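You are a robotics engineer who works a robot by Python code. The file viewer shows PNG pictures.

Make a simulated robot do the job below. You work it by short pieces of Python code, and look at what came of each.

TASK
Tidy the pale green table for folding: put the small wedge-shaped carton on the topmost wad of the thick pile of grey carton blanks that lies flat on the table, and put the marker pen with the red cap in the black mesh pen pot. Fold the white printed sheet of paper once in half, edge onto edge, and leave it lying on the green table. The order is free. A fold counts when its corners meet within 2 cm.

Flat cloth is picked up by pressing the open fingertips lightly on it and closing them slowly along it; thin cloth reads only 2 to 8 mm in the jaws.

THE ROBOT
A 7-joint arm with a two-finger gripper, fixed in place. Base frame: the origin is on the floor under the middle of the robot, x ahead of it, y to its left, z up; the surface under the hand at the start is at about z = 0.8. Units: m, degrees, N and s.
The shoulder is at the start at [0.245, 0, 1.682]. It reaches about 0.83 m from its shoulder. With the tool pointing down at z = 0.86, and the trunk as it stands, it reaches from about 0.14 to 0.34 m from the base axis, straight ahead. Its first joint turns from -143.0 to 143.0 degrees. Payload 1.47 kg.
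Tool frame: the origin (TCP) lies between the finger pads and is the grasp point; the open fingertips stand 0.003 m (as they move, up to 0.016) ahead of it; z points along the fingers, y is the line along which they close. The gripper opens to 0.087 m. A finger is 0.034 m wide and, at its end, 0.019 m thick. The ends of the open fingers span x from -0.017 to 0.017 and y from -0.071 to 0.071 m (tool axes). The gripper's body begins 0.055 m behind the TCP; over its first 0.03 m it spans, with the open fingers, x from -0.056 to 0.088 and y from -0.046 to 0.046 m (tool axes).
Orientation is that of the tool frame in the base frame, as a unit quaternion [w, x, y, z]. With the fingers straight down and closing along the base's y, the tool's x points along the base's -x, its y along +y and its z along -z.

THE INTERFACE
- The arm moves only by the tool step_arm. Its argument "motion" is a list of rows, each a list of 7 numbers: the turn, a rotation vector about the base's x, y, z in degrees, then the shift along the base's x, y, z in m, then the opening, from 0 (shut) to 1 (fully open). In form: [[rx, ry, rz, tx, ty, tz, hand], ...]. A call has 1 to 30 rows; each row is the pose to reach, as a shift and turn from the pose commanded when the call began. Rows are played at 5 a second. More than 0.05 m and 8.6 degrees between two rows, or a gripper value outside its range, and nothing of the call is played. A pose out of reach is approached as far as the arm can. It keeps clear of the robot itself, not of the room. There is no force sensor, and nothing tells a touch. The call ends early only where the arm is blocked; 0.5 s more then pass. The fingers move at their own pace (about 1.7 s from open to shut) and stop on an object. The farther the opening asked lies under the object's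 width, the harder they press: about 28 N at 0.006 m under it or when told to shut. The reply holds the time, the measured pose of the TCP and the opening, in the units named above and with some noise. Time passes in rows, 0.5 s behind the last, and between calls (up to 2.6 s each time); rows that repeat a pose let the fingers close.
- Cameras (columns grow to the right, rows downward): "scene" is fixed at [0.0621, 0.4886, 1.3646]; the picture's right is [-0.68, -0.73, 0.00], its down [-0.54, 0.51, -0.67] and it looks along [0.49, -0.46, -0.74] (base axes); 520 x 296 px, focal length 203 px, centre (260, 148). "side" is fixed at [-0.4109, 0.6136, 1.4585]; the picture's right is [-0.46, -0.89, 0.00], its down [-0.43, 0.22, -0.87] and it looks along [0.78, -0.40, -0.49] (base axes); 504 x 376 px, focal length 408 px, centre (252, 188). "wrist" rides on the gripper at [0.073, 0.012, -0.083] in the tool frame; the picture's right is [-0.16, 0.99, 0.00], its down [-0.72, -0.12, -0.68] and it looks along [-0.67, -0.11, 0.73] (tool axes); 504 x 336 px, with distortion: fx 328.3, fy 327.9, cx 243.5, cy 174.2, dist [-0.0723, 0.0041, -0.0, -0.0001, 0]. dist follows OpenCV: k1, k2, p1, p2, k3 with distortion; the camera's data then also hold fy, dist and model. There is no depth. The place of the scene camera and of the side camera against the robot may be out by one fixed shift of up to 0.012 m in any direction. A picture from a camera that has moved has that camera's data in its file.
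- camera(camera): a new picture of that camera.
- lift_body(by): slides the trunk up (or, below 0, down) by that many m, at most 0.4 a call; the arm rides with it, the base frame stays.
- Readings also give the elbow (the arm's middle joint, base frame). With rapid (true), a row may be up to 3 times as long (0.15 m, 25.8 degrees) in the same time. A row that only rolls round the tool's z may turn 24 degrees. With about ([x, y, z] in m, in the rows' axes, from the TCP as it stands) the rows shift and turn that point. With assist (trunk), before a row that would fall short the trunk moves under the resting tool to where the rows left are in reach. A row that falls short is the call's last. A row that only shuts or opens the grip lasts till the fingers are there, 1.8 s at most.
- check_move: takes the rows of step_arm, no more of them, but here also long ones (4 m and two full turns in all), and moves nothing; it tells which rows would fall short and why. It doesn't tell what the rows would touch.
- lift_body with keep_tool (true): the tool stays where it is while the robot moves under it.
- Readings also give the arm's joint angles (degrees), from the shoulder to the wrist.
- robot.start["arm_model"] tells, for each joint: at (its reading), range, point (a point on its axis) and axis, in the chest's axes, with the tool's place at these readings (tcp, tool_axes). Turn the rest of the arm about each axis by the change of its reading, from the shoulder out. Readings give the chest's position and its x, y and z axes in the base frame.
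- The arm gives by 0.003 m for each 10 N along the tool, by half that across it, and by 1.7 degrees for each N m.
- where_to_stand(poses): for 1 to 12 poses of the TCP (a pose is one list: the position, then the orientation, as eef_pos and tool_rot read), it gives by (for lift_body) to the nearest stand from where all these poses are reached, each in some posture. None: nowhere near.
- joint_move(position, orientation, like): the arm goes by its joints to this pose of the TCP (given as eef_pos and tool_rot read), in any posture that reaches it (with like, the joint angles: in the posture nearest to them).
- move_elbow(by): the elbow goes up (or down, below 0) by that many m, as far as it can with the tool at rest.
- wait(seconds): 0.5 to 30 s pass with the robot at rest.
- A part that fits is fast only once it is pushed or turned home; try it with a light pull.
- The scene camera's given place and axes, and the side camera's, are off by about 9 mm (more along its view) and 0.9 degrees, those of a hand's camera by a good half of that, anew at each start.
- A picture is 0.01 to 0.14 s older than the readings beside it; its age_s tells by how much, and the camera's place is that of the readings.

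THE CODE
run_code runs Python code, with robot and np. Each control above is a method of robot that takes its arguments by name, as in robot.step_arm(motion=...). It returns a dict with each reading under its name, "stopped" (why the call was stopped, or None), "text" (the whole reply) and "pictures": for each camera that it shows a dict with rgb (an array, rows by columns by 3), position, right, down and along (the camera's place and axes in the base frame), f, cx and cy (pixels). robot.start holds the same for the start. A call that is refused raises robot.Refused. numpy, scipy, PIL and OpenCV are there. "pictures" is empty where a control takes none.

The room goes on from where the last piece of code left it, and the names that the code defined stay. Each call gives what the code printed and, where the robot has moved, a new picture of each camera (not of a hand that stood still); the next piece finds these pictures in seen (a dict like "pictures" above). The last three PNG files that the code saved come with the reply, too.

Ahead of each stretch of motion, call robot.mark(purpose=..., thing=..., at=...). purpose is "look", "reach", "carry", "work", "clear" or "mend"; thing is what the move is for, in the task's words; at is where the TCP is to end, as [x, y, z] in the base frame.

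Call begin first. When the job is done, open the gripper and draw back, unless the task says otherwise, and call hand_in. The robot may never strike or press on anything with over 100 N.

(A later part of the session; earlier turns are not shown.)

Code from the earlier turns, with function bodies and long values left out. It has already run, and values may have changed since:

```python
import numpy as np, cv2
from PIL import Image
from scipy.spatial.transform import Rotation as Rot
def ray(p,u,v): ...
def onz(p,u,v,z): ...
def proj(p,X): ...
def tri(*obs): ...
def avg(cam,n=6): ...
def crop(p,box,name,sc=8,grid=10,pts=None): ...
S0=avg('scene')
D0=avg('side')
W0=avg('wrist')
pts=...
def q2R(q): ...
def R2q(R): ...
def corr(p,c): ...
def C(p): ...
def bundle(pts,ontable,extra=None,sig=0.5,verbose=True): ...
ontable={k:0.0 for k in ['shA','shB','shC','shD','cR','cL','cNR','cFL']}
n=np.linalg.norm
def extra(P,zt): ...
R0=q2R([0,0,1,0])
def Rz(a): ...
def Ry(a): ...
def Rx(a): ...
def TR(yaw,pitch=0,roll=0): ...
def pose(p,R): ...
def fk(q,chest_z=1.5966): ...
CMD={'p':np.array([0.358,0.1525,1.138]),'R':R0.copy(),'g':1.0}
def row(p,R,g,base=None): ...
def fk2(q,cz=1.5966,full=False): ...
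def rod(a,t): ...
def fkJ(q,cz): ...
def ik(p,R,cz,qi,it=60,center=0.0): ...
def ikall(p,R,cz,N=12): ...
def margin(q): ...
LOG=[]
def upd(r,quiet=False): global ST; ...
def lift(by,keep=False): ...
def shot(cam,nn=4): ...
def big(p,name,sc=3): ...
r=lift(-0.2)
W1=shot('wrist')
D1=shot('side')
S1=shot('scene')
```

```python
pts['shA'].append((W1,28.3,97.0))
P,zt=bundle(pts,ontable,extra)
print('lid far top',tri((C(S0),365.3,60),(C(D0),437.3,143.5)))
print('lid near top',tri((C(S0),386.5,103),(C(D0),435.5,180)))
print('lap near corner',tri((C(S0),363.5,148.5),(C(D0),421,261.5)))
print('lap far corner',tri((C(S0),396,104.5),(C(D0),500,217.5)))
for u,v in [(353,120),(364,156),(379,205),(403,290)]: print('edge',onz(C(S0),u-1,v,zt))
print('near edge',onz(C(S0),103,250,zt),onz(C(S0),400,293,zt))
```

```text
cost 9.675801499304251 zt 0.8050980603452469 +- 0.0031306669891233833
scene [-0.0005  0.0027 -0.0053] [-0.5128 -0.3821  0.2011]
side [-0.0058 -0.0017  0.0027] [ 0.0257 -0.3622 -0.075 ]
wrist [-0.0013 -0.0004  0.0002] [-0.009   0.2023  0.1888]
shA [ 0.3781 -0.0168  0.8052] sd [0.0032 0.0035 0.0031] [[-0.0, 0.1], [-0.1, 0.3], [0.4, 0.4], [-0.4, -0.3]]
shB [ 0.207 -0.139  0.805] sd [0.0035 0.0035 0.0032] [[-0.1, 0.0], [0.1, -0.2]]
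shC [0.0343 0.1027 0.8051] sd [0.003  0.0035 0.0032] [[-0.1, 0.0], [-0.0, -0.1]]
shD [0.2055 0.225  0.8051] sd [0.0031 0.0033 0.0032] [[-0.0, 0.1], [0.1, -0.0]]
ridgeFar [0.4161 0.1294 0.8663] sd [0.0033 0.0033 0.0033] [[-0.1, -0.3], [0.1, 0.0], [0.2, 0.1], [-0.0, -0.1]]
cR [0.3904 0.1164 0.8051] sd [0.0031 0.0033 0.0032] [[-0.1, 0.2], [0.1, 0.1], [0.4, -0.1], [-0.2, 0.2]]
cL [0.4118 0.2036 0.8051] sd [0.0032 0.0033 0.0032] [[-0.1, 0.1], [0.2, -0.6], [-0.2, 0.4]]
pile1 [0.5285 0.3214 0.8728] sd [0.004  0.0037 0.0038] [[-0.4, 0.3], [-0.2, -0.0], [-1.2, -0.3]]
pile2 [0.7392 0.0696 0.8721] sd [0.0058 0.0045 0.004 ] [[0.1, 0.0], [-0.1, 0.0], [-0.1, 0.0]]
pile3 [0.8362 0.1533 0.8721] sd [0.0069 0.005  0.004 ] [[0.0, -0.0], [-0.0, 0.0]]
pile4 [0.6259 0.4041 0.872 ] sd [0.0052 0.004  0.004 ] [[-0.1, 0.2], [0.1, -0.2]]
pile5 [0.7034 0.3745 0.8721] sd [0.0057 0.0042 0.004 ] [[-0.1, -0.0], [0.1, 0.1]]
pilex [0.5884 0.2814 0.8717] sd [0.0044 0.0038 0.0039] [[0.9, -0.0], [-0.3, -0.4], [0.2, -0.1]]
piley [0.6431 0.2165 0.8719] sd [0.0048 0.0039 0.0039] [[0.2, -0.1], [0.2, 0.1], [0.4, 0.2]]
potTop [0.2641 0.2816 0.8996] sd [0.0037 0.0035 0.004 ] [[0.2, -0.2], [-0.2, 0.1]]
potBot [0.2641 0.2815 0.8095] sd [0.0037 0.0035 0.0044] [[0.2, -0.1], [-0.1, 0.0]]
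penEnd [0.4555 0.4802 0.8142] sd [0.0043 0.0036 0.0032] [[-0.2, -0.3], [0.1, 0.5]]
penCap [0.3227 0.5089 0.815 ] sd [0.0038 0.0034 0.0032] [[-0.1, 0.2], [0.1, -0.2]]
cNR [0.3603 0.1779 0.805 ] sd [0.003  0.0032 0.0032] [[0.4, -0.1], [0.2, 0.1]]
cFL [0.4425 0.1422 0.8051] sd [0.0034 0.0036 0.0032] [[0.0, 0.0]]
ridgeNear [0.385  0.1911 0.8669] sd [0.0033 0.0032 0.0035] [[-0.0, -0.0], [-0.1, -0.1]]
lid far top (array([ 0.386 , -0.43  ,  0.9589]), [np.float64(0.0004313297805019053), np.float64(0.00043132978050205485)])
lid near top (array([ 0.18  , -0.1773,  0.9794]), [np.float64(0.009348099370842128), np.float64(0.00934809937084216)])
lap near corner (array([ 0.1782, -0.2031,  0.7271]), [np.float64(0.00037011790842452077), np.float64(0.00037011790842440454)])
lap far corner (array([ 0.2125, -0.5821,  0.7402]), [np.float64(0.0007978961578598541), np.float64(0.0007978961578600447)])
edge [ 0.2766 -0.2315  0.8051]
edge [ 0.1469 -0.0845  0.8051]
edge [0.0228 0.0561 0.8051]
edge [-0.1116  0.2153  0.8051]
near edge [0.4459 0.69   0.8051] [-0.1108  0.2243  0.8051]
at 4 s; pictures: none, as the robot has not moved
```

```python
from scipy.interpolate import PchipInterpolator
from scipy.spatial.transform import Slerp, RotationSpline
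def plan(wps,v=0.035,w=7.5,ease=True):
    # wps: list of (p,R,g); smooth path from CMD through them
    ps=np.array([CMD['p']]+[np.array(a[0],float) for a in wps]);Rs=[CMD['R']]+[a[1] for a in wps];gs=np.array([CMD['g']]+[a[2] for a in wps],float)
    rv=[np.zeros(3)]
    d=[max(n(ps[i+1]-ps[i])/v,np.degrees(n(Rot.from_matrix(Rs[i+1]@Rs[i].T).as_rotvec()))/w,0.3) for i in range(len(wps))]
    t=np.concatenate([[0],np.cumsum(d)])
    fp=PchipInterpolator(t,ps) if len(t)>2 else (lambda x: ps[0]+np.outer(x,ps[1]-ps[0])/t[1])
    sl=Slerp(t,Rot.from_matrix(np.array(Rs)))
    N=max(2,int(np.ceil(t[-1]+(1.5 if ease else 0))))
    while True:
        k=np.arange(1,N+1)
        sp=np.ones(N)
        if ease and N>=4: sp[0]=0.5;sp[-1]=0.35;sp[-2]=0.75
        u=np.minimum(np.cumsum(sp)/sp.sum()*t[-1],t[-1])
        Pp=fp(u);Rr=sl(u).as_matrix();G=np.interp(u,t,gs)
        allp=np.vstack([CMD['p'],Pp]);allR=[CMD['R']]+list(Rr)
        if n(np.diff(allp,axis=0),axis=1).max()<0.048 and max(np.degrees(n(Rot.from_matrix(allR[i+1]@allR[i].T).as_rotvec())) for i in range(N))<8.4: break
        N+=1
    return [(Pp[i],Rr[i],float(np.clip(G[i],0,1))) for i in range(N)]
def sim(path,cz=None,q=None):
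    q=np.array(ST['joint angles'] if q is None else q,float);cz=cz or ST['chest position'][2];worst=0;mz=9
    for p,R,g in path:
        q,e,ps=ik(np.array(p),R,cz,q);worst=max(worst,e);mz=min(mz,ps[:12,2].min())
    print('sim rows',len(path),'worst',round(worst,4),'q',q.round(0),'min arm z',round(mz,3));return q
def chk(path):
    r=robot.check_move(motion=[row(*a) for a in path[:30]]);print('check:',r['text']);return r
def go(path,**kw):
    for i in range(0,len(path),30):
        seg=path[i:i+30]
        r=robot.step_arm(motion=[row(*a) for a in seg],**kw)
        CMD['p']=np.array(seg[-1][0],float);CMD['R']=seg[-1][1];CMD['g']=seg[-1][2]
        upd(r)
        if r['stopped']: break
    return r
def grip(g,k=1): return go([(CMD['p'].copy(),CMD['R'],g)]*k)
cc=np.array([0.4008,0.1602])
Rc=TR(-63.5)
path=plan([([*cc,0.895],Rc,1.0),([*cc,0.831],Rc,0.92)],v=0.025)
sim(path);r=chk(path)
```

```text
sim rows 13 worst 0.0 q [-21.  -4. -20.  24. -40. -28.  81.] min arm z 1.082
check: every row is in reach
at 4 s; pictures: scene, wrist, side
```

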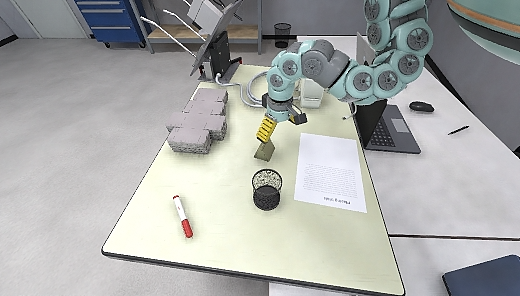

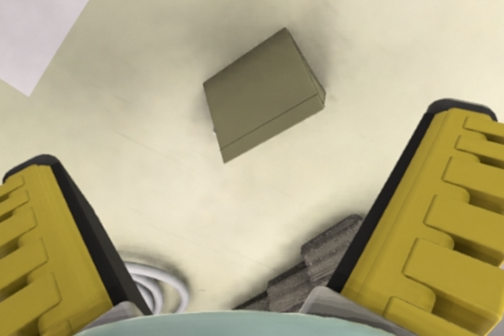

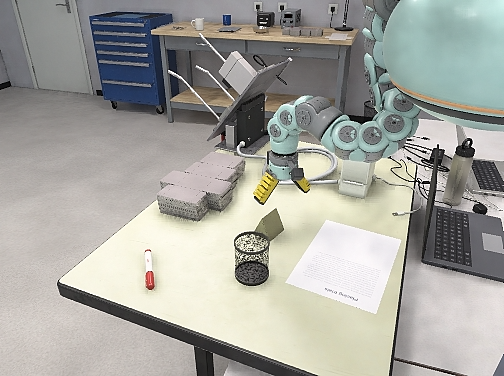

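```python
go(path)
W2=shot('wrist');big(W2,'a.png',2)
D2=shot('side');crop(D2,(220,160,330,270),'b.png',8)
```

```text
t 6.9 pos [0.4019, 0.1597, 0.8312] cmd [0.4008 0.1602 0.831 ] dR [ 0.3 -0.2 -0.3] grip 0.0806 q [-13.1, -4.8, -24.8, 23.3, -48.8, -25.8, 74.2] chest 1.3969 stopped None
at 7 s; pictures: scene, wrist, side, a.png, b.png
```

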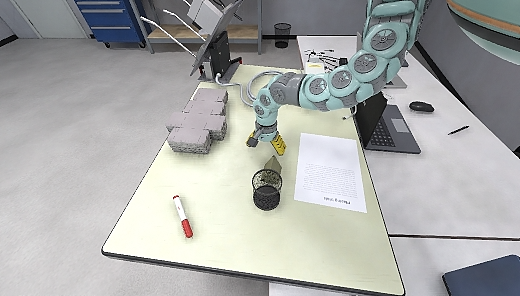

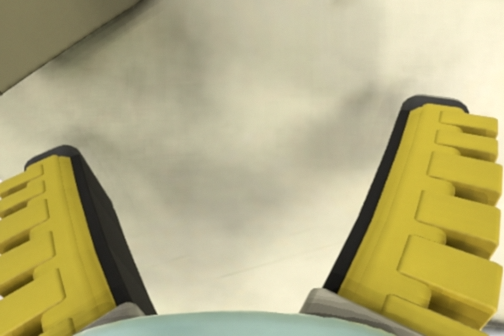

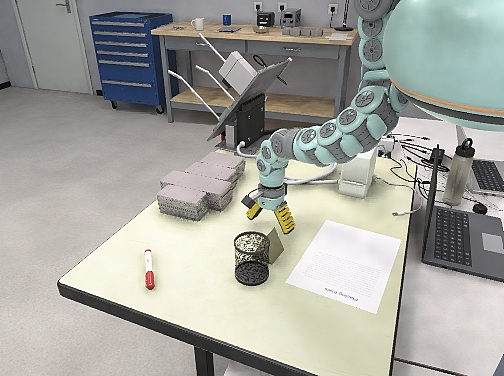

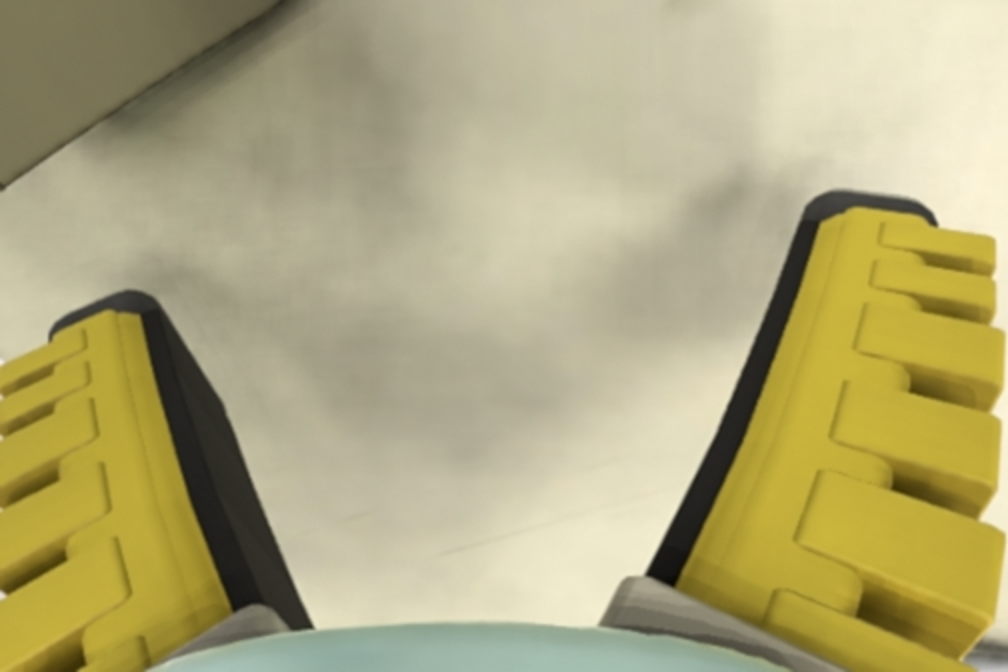

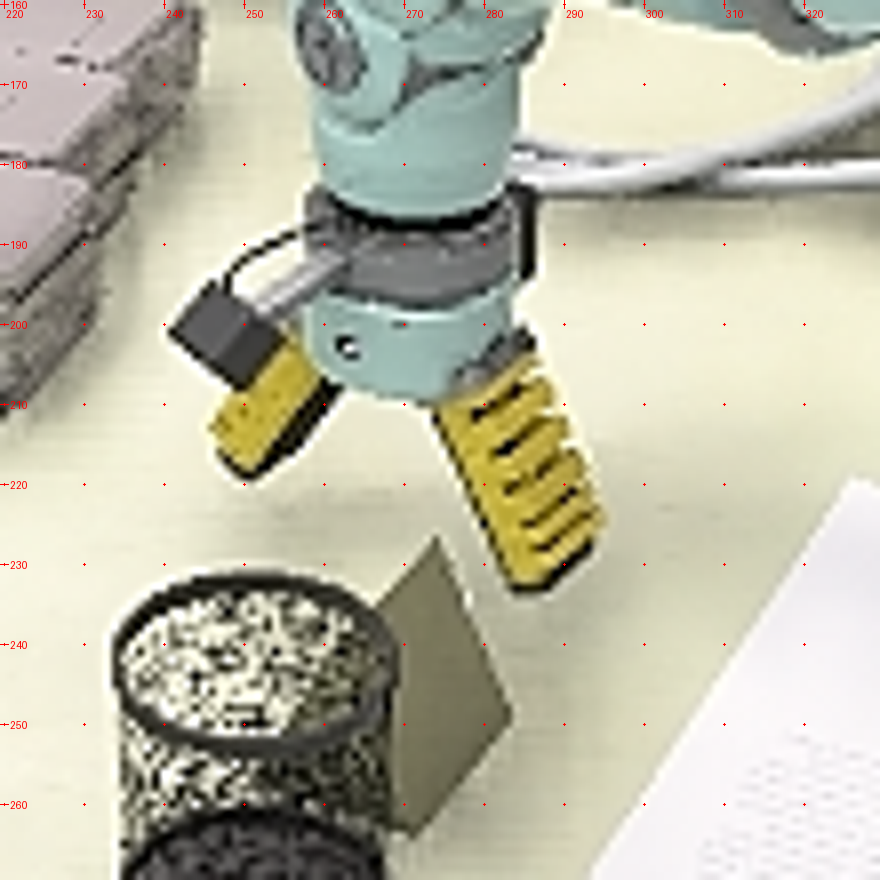

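```python
for p,R,g in path: print(p.round(4),Rot.from_matrix(R@R0.T).as_rotvec(degrees=True).round(1),round(g,2))
S2=shot('scene',6);D2=shot('side',6)
crop(S2,(230,115,310,220),'a.png',10)
crop(D2,(220,190,310,295),'b.png',10)
crop(W2,(0,0,200,130),'c.png',6)
```

```text
[0.3622 0.1533 0.9378] [ 0.   0.  -3.6] 1.0
[0.37   0.1547 0.9367] [  0.    0.  -10.7] 1.0
[0.3772 0.156  0.9343] [  0.    0.  -17.8] 1.0
[0.3836 0.1571 0.9309] [  0.   0. -25.] 1.0
[0.3891 0.1581 0.9264] [  0.    0.  -32.1] 1.0
[0.3936 0.1589 0.9209] [  0.    0.  -39.2] 1.0
[0.3971 0.1595 0.9144] [  0.    0.  -46.3] 1.0
[0.3995 0.16   0.907 ] [  0.    0.  -53.5] 1.0
[0.4007 0.1602 0.8986] [  0.    0.  -60.6] 1.0
[0.4008 0.1602 0.8866] [  0.    0.  -63.5] 0.98
[0.4008 0.1602 0.8627] [  0.    0.  -63.5] 0.95
[0.4008 0.1602 0.8411] [  0.    0.  -63.5] 0.93
[0.4008 0.1602 0.831 ] [  0.    0.  -63.5] 0.92
at 7 s; pictures: a.png, b.png, c.png
```

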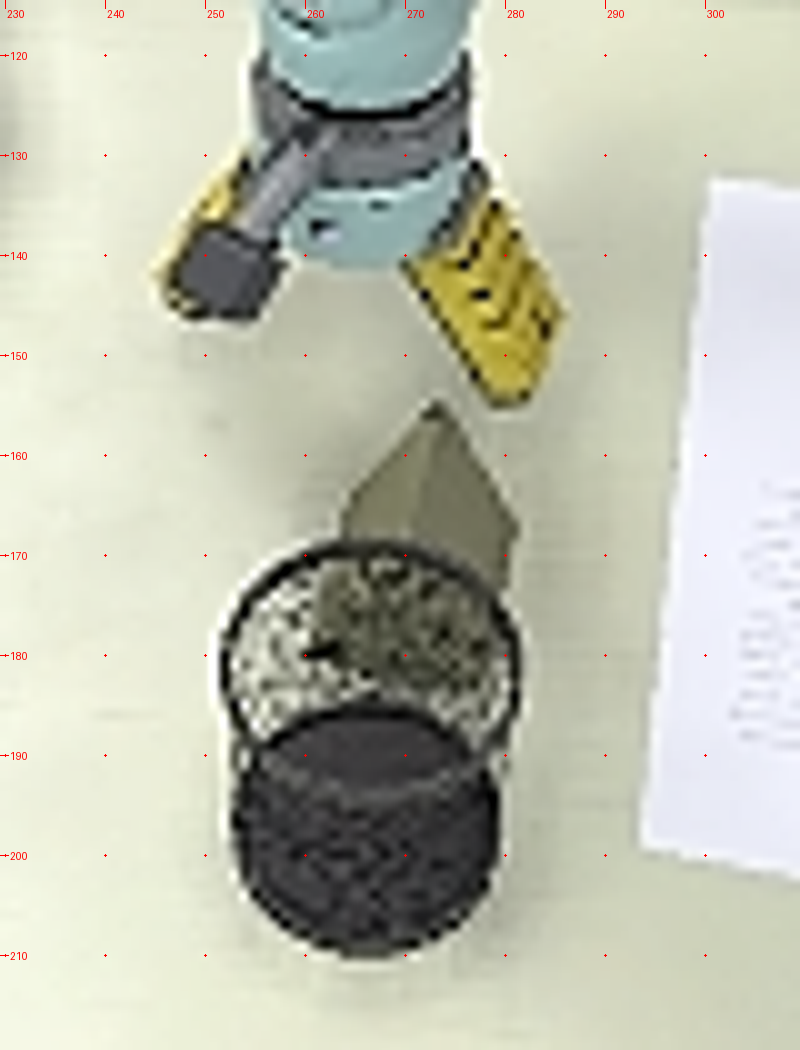

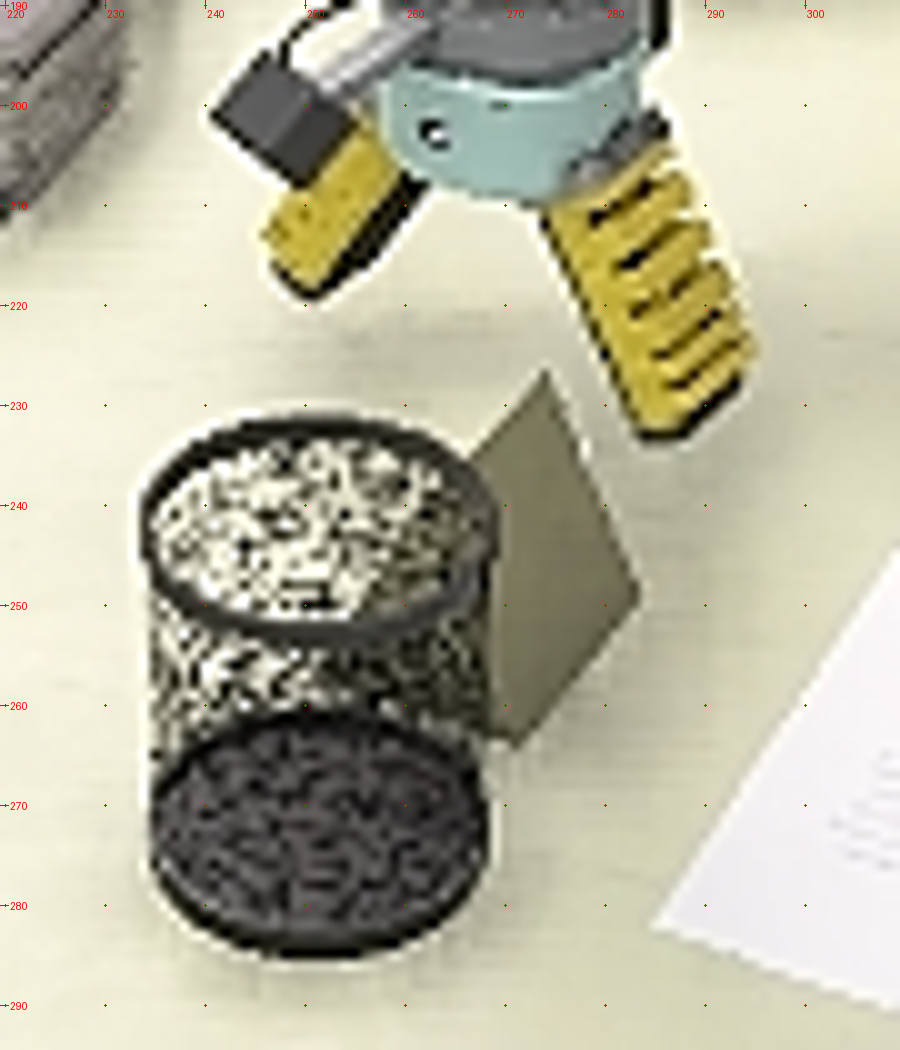

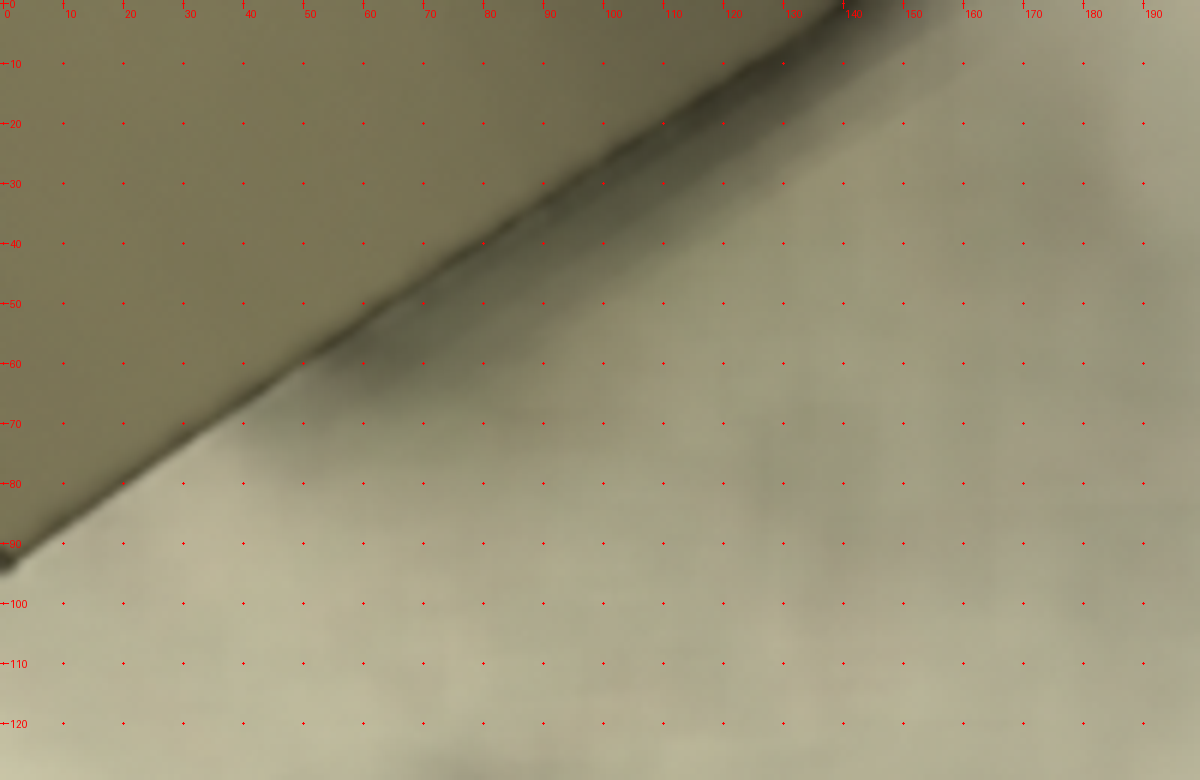

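```python
rf=tri((C(S2),273.2,154.2),(C(D2),274,226.3));print('ridge far',rf)
cr=tri((C(S2),281.6,167.5),(C(D2),283.8,249));print('cR',cr,onz(C(S2),281.6,167.5,zt),onz(C(D2),283.8,249,zt))
print('cNR',onz(C(D2),271,264.5,zt),onz(C(S2),278,184,zt))
print('cFL',onz(C(S2),263.5,166.5,zt),onz(C(W2),0,95,zt),'edge',onz(C(W2),70,46,zt),onz(C(W2),140,0,zt))
print('cL',onz(C(S2),260,180,zt))
print(P['cR'],P['cNR'],P['cFL'],P['cL'],P['ridgeFar'])
print(W2['position'],W2['right'],W2['down'],W2['along'])
```

```text
ridge far (array([0.3374, 0.1801, 0.8666]), [np.float64(0.0006515193500836909), np.float64(0.0006515193500836266)])
cR (array([0.3087, 0.1656, 0.8093]), [np.float64(0.00041857128159232255), np.float64(0.00041857128159234174)]) [0.3106 0.1637 0.8051] [0.3135 0.1622 0.8051]
cNR [0.2746 0.2219 0.8051] [0.274  0.2196 0.8051]
cFL [0.3559 0.2057 0.8051] [0.3089 0.1466 0.8051] edge [0.3362 0.1737 0.8051] [0.3578 0.195  0.8051]
cL [0.3243 0.2514 0.8051]
[0.3904 0.1164 0.8051] [0.3603 0.1779 0.805 ] [0.4425 0.1422 0.8051] [0.4118 0.2036 0.8051] [0.4161 0.1294 0.8663]
[0.3807 0.2305 0.915 ] [0.9547 0.2974 0.0035] [ 0.2164 -0.703   0.6775] [ 0.2039 -0.6461 -0.7356]
at 7 s; pictures: none, as the robot has not moved
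```

```python
a=np.radians(122.9);u=np.array([np.cos(a),np.sin(a),0]);vv=np.array([np.sin(a),-np.cos(a),0])
c2=np.array([0.3187,0.209,0.838]);Rc=TR(-57.1,8)
robot.mark(purpose='mend',thing='small wedge-shaped carton',at=c2.tolist())
path=plan([(c2-0.078*u+0.008*vv,TR(-58,6),0.92),(c2-0.055*u,Rc,0.92),(c2+0.001*u,Rc,0.92)],v=0.016)
sim(path);r=chk(path)
if 'every row' in r['text']:
    go(path)
    W3=shot('wrist');big(W3,'a.png',2)
    D3=shot('side');crop(D3,(210,170,320,290),'b.png',8)
```

```text
sim rows 9 worst 0.0001 q [-26.  -7. -30.  24. -49. -25.  74.] min arm z 1.087
check: every row is in reach
t 9.2 pos [0.3167, 0.2079, 0.8378] cmd [0.3182 0.2098 0.838 ] dR [ 0.1  0.  -0. ] grip 0.0806 q [-25.9, -7.4, -30.0, 24.4, -49.5, -24.6, 73.5] chest 1.3965 stopped None
at 9 s; pictures: scene, wrist, side, a.png, b.png
```

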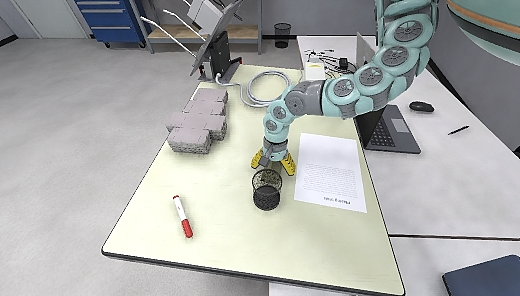

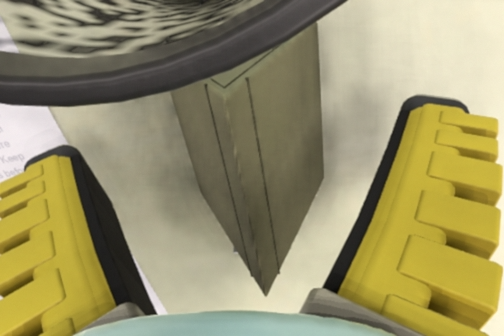

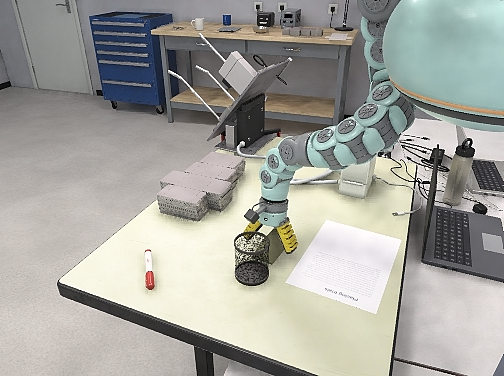

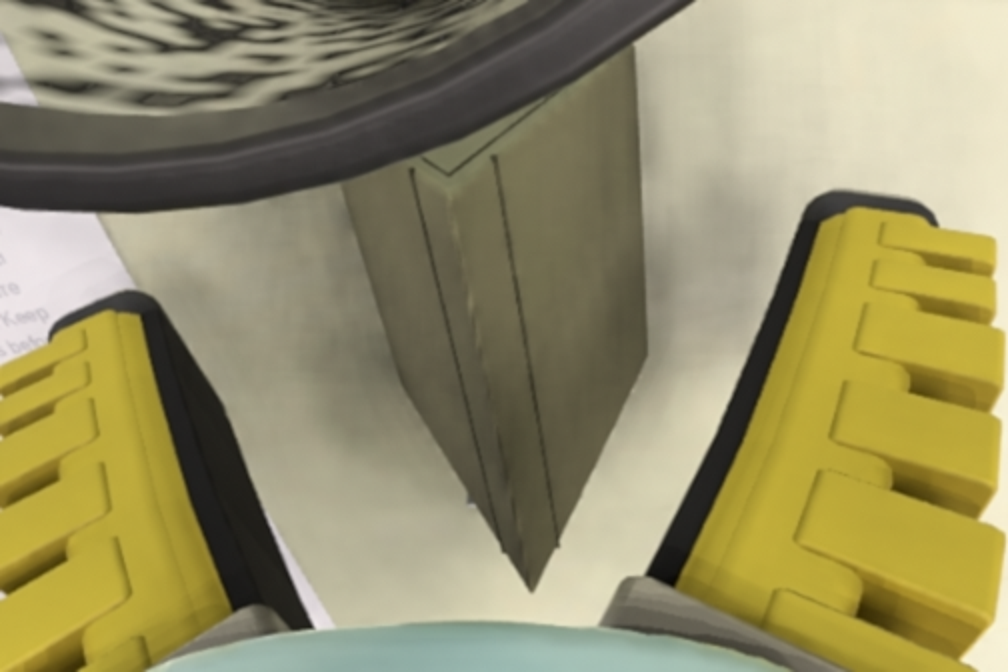

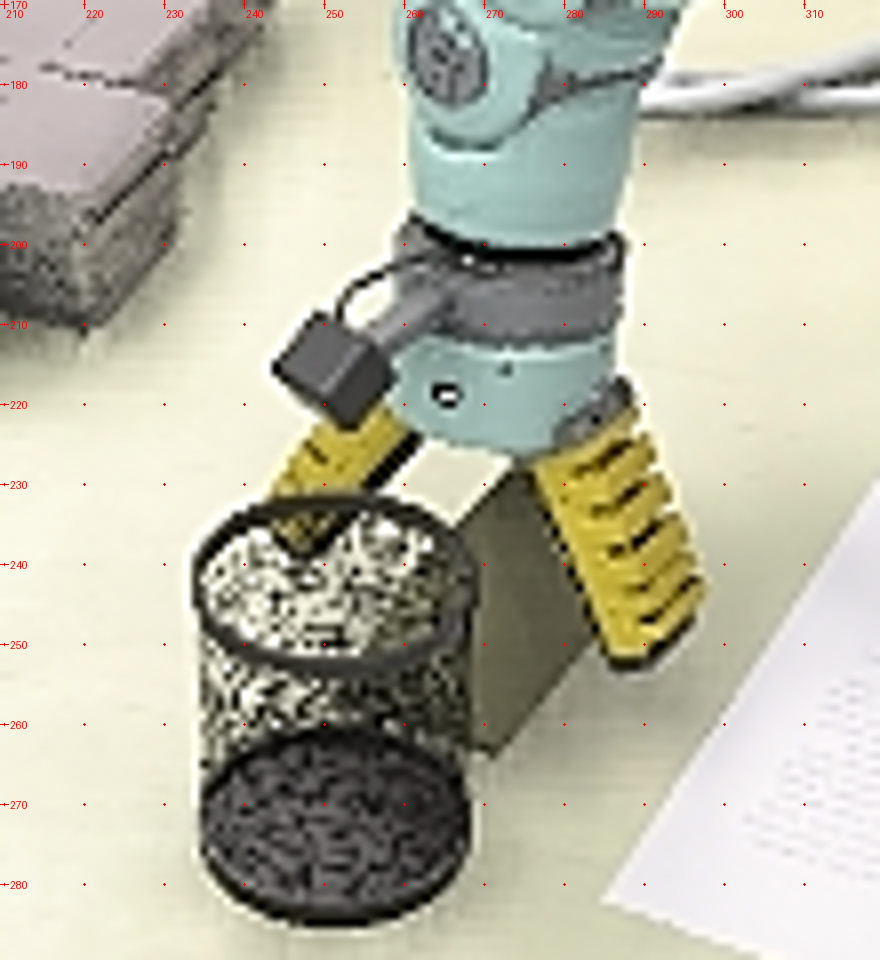

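```python
robot.mark(purpose='reach',thing='small wedge-shaped carton',at=c2.tolist())
grip(0.28)
W4=shot('wrist');big(W4,'a.png',2)
D4=shot('side');crop(D4,(210,170,320,290),'b.png',8)
```

```text
t 11.1 pos [0.3185, 0.2082, 0.8393] cmd [0.3182 0.2098 0.838 ] dR [-0.  -0.2 -0. ] grip 0.0278 q [-26.1, -7.4, -30.2, 24.4, -49.8, -24.6, 73.7] chest 1.3965 stopped None
at 11 s; pictures: scene, wrist, side, a.png, b.png
```

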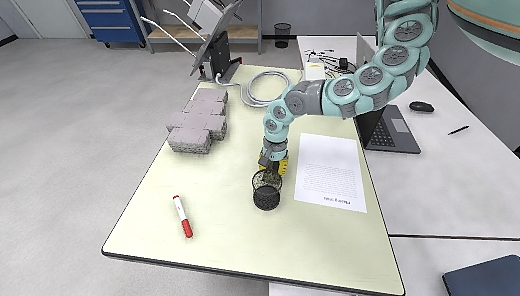

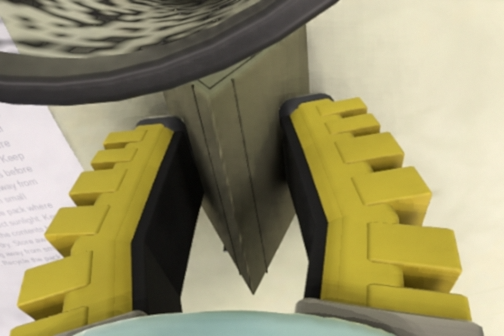

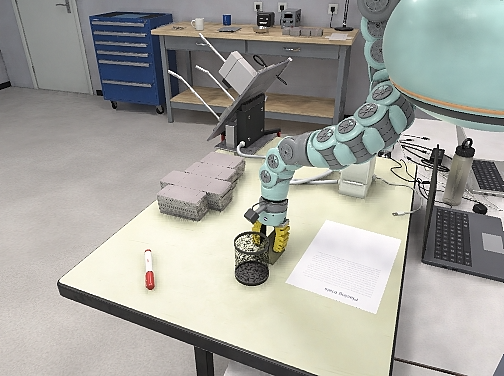

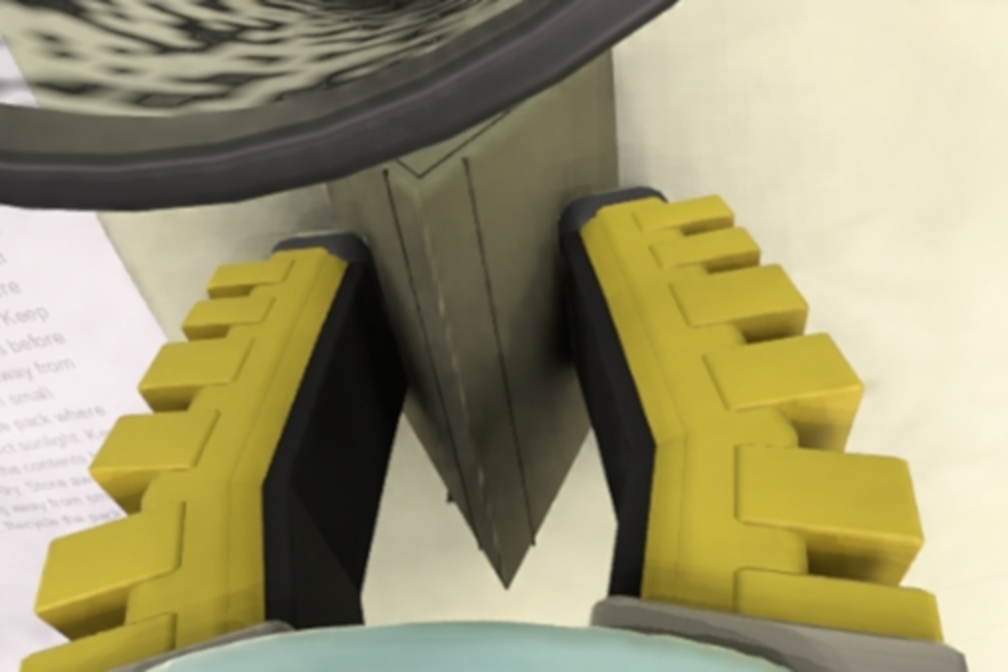

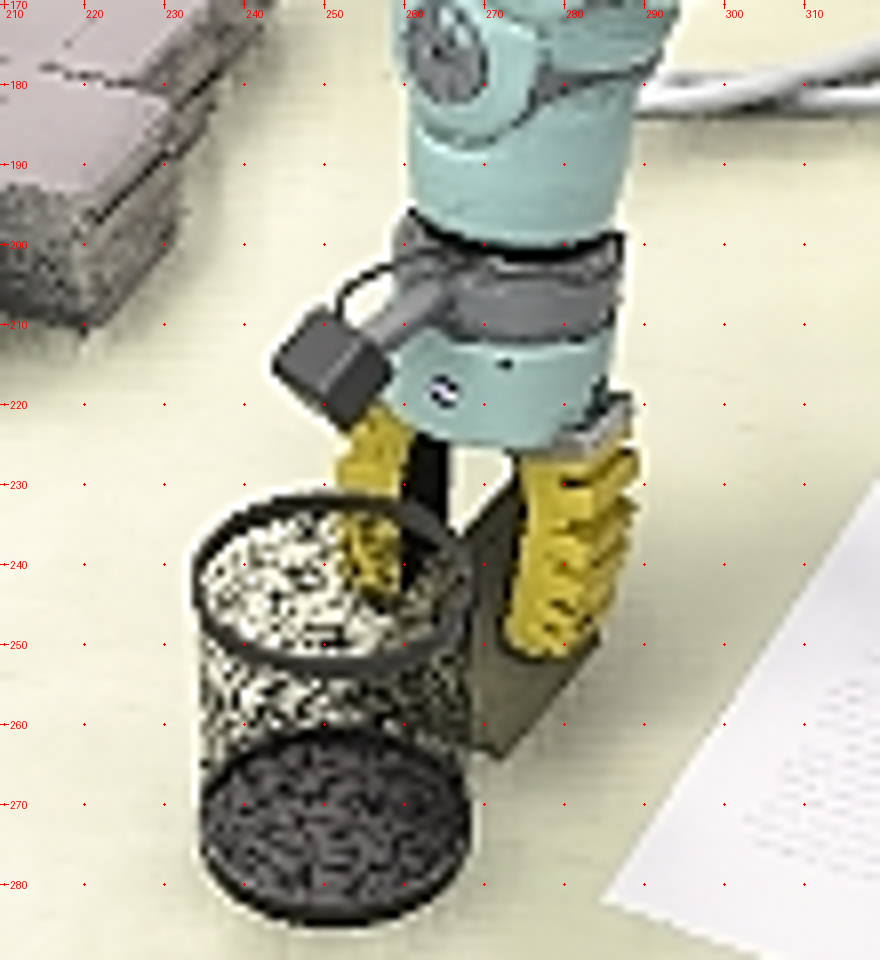

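```python
pc=np.array([0.652,0.275])
for z in (1.0,1.03,1.06,1.09):
    path=plan([(c2-0.012*u+[0,0,0.04],Rc,0.28),([0.40,0.21,0.97],Rc,0.28),([*pc,z],Rc,0.28)],v=0.035)
    print(z);sim(path);chk(path)
```

```text
1.0
sim rows 14 worst 0.0053 q [-31.  26.   0.   0.   8. -26.  86.] min arm z 1.109
check: would fall short: row 14 (row 14: the arm can't take that pose from this posture; short by 0.006 m and 0.0 degrees; the last pose is in reach with the trunk moved by -0.05 m; with assist the robot looks for a place from which the rows are in reach)
1.03
sim rows 14 worst 0.0001 q [-22.  25.  -5.   3.   5. -30.  90.] min arm z 1.109
check: every row is in reach
1.06
sim rows 14 worst 0.0012 q [-15.  25. -10.   5.   3. -33.  93.] min arm z 1.109
check: every row is in reach
1.09
sim rows 15 worst 0.0159 q [-12.  26. -12.   7.   3. -35.  94.] min arm z 1.109
check: every row is in reach
at 11 s; pictures: scene, wrist, side
```

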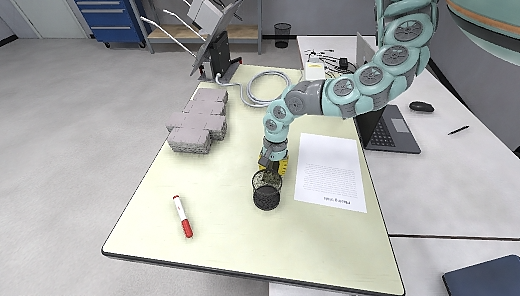

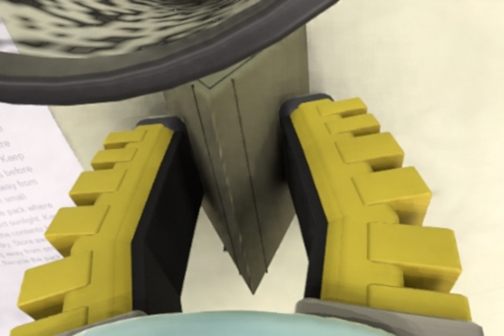

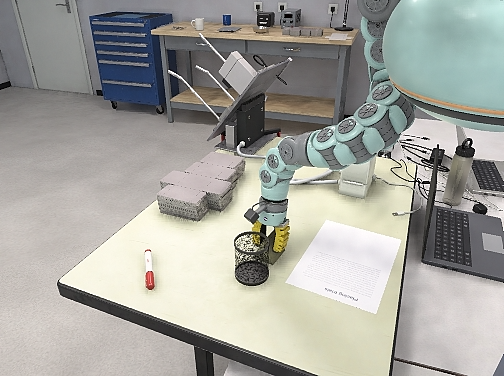

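```python
robot.mark(purpose='carry',thing='small wedge-shaped carton',at=[*pc,0.907])
go(plan([(c2-0.012*u+[0,0,0.035],Rc,0.28)],v=0.02))
W5=shot('wrist');big(W5,'a.png',2)
D5=shot('side');crop(D5,(210,170,320,290),'b.png',8)
```

```text
t 12.5 pos [0.3232, 0.1995, 0.874] cmd [0.3252 0.1989 0.873 ] dR [ 0.1  0.  -0. ] grip 0.0274 q [-40.8, -6.4, -29.5, 28.8, -46.4, -29.0, 75.6] chest 1.3979 stopped None
at 13 s; pictures: scene, wrist, side, a.png, b.png
```

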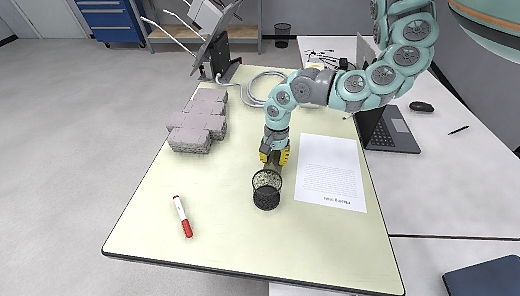

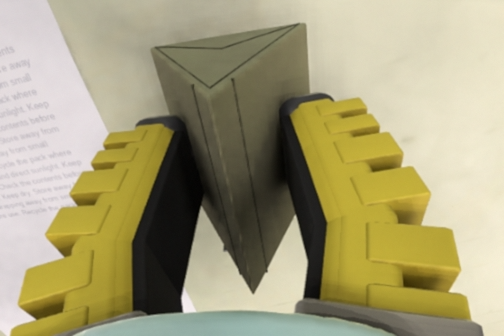

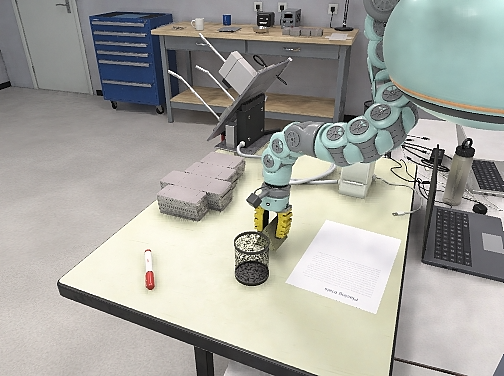

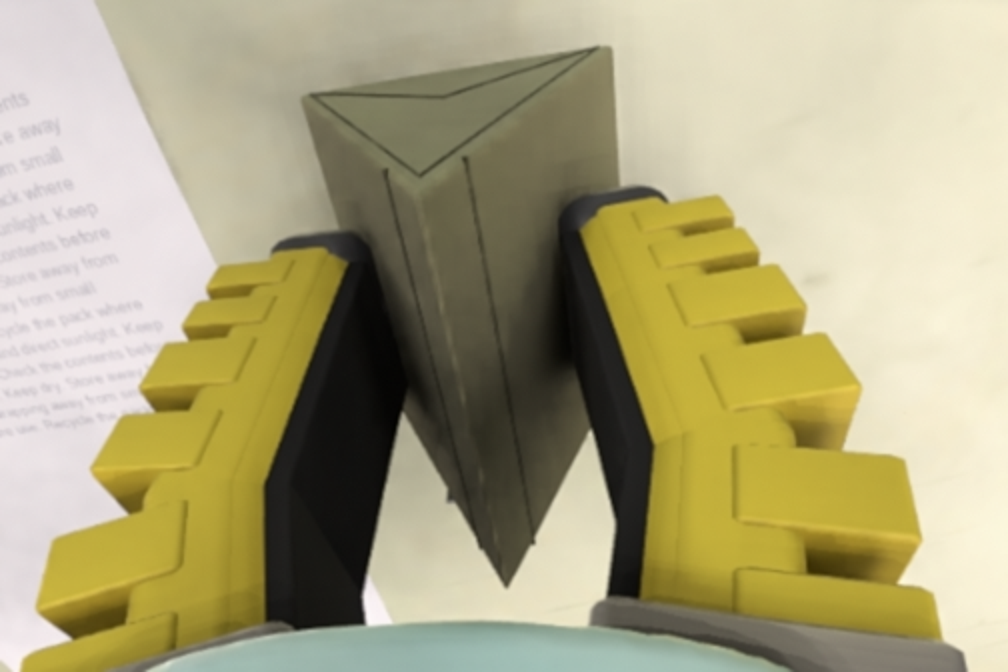

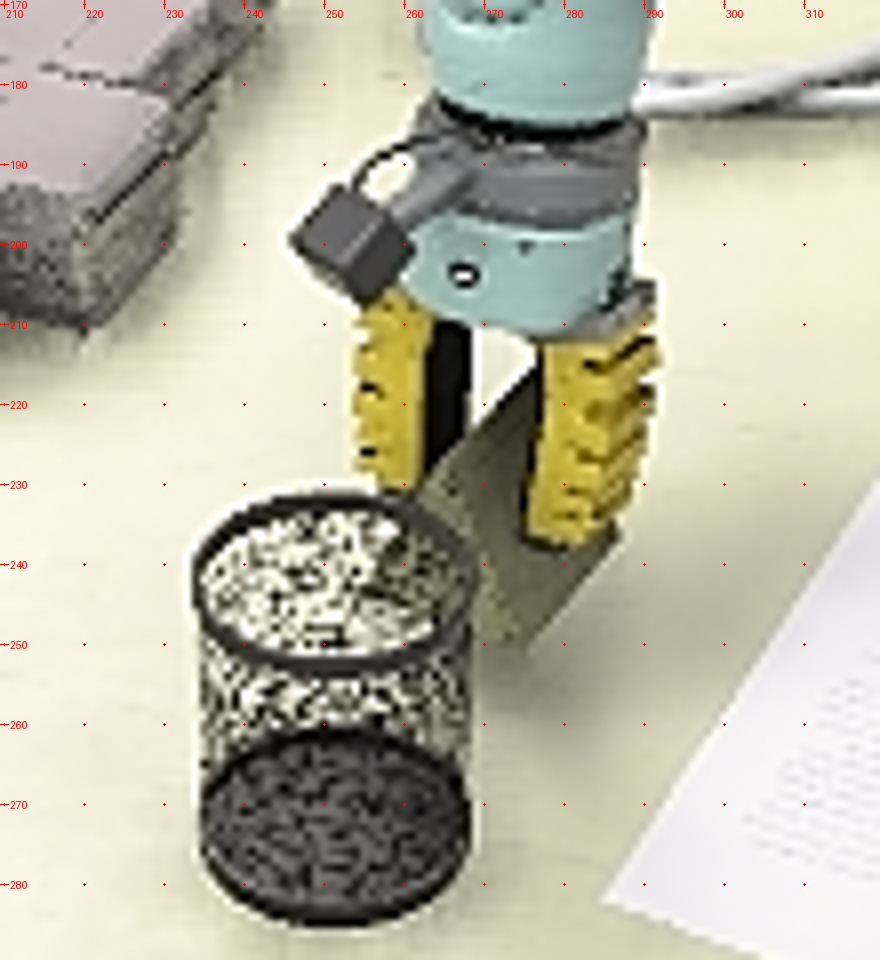

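```python
path=plan([([0.42,0.21,0.96],Rc,0.28),([*pc,1.05],Rc,0.28)],v=0.04)
sim(path);r=chk(path)
if 'every row' in r['text']:
    go(path)
    W6=shot('wrist');big(W6,'a.png',3)
    D6=shot('side');S6=shot('scene');big(D6,'b.png',3)
```

```text
sim rows 12 worst 0.0001 q [-18.  25.  -9.   5.   4. -32.  92.] min arm z 1.133
check: every row is in reach
t 15.5 pos [0.6512, 0.2729, 1.0521] cmd [0.652 0.275 1.05 ] dR [ 0.2 -0.  -0. ] grip 0.0274 q [-10.1, 26.9, -13.3, 2.3, 4.0, -30.0, 93.5] chest 1.3946 stopped None
at 15 s; pictures: scene, wrist, side, a.png, b.png
```

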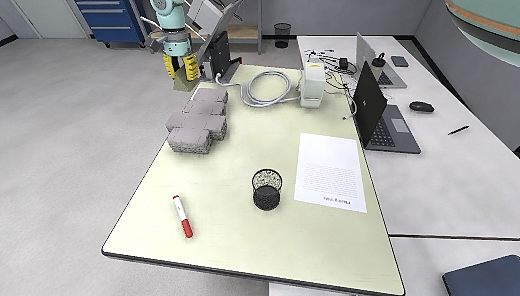

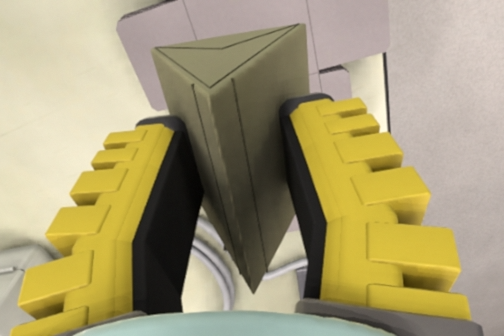

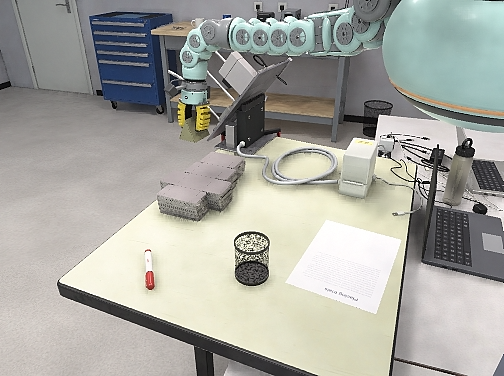

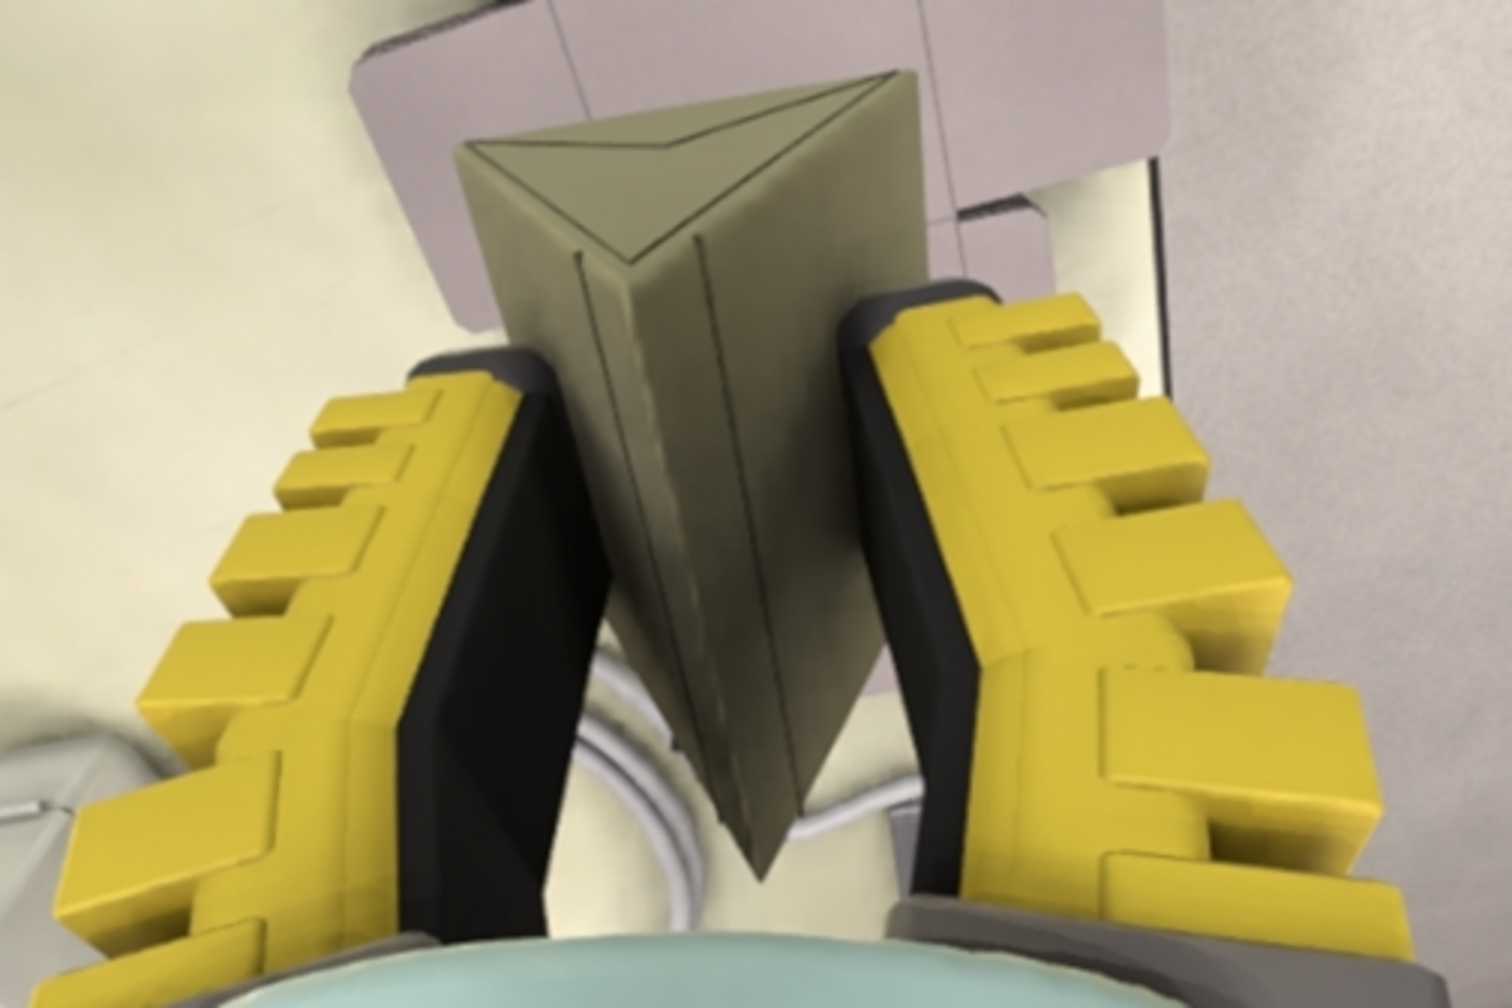

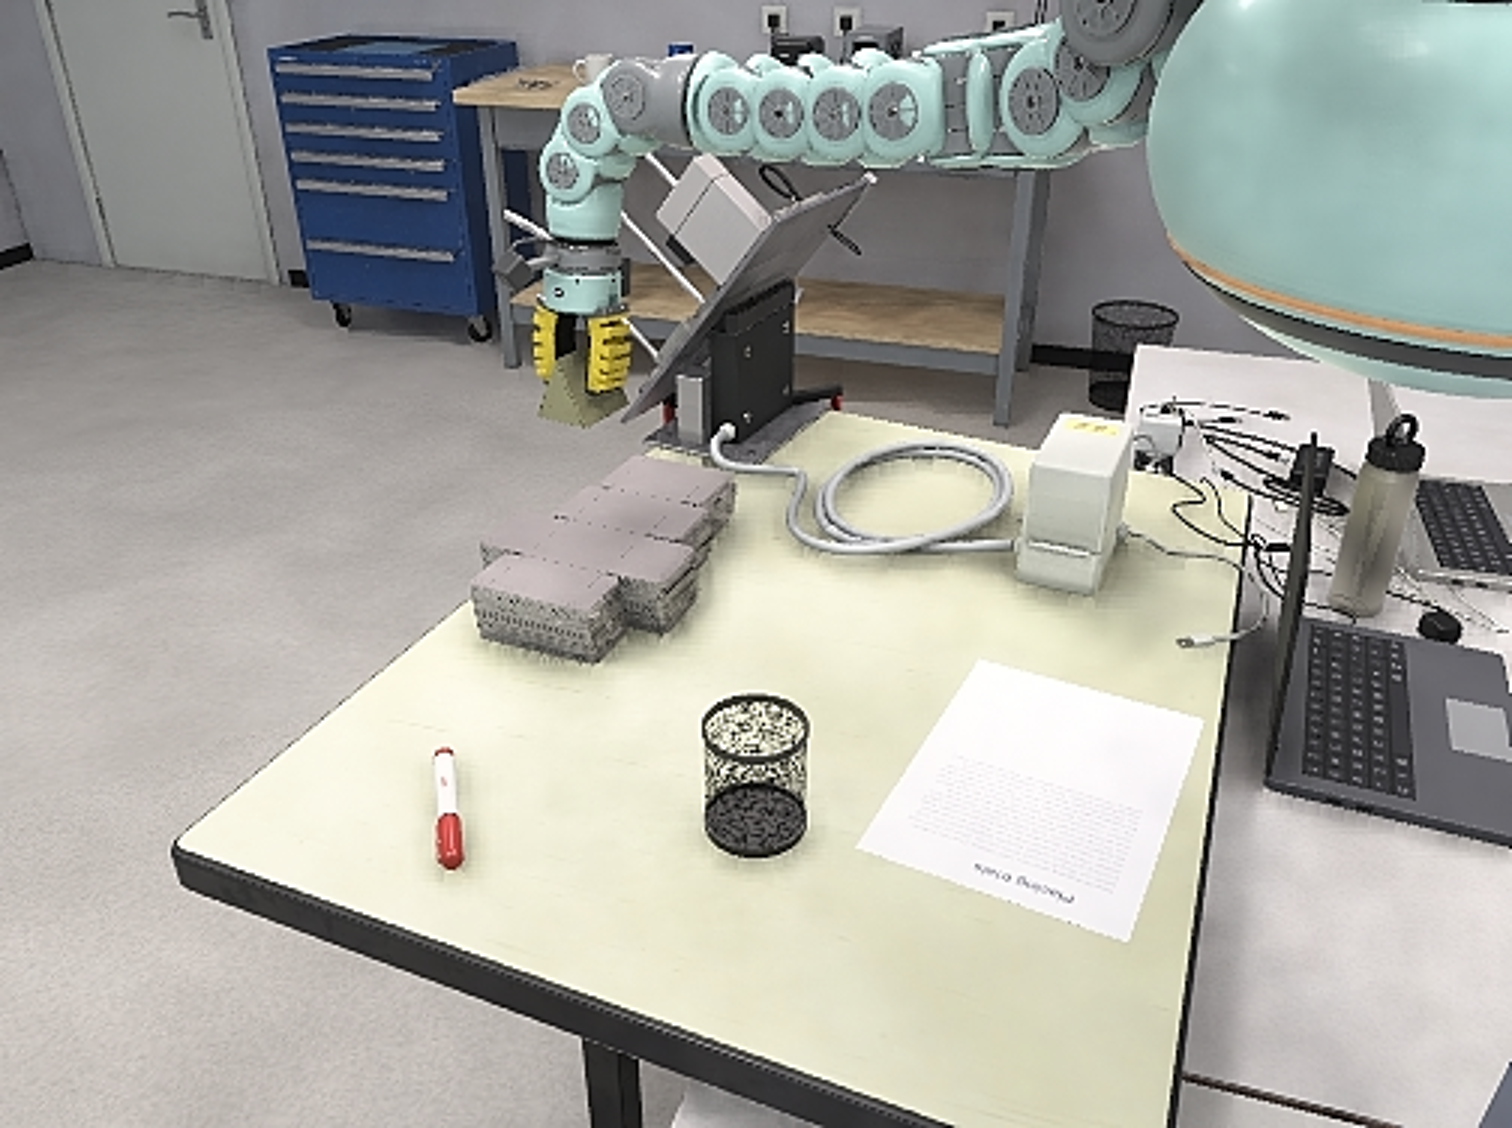

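```python
pts['pilez']=[(W0,350.8,209.3),(W6,318.7,72.3),(S0,188.7,112.2),(D0,189.3,172.5)]
P,zt=bundle(pts,ontable,extra,verbose=False)
print(zt,P['pilez'],[np.round(proj(C(p),P['pilez'])-[u,v],1) for p,u,v in pts['pilez']],P['piley'],P['pilex'],P['pile5'])
print(proj(C(W6),[[0.6512,0.2729,0.872]]))
```

```text
0.8046436308410525 [0.7172 0.2745 0.8704] [array([0.3, 0.1]), array([-0.1,  0.1]), array([-0.7, -0.2]), array([0.3, 0.1])] [0.6481 0.2172 0.8704] [0.5929 0.2824 0.8703] [0.7085 0.3757 0.8706]
[[246.0839  40.9682]]
at 15 s; pictures: none, as the robot has not moved
```

```python
lift(-0.1462)
W7=shot('wrist');big(W7,'a.png',2)
D7=shot('side');crop(D7,(150,120,260,230),'b.png',8)
```

```text
t 18.4 pos [0.6528, 0.2727, 0.9051] cmd [0.652  0.275  0.9038] dR [ 0.3 -0.2 -0.1] grip 0.0274 q [-10.7, 27.1, -12.8, 1.8, 4.4, -29.5, 93.2] chest 1.2513 stopped None
at 18 s; pictures: scene, wrist, side, a.png, b.png
```

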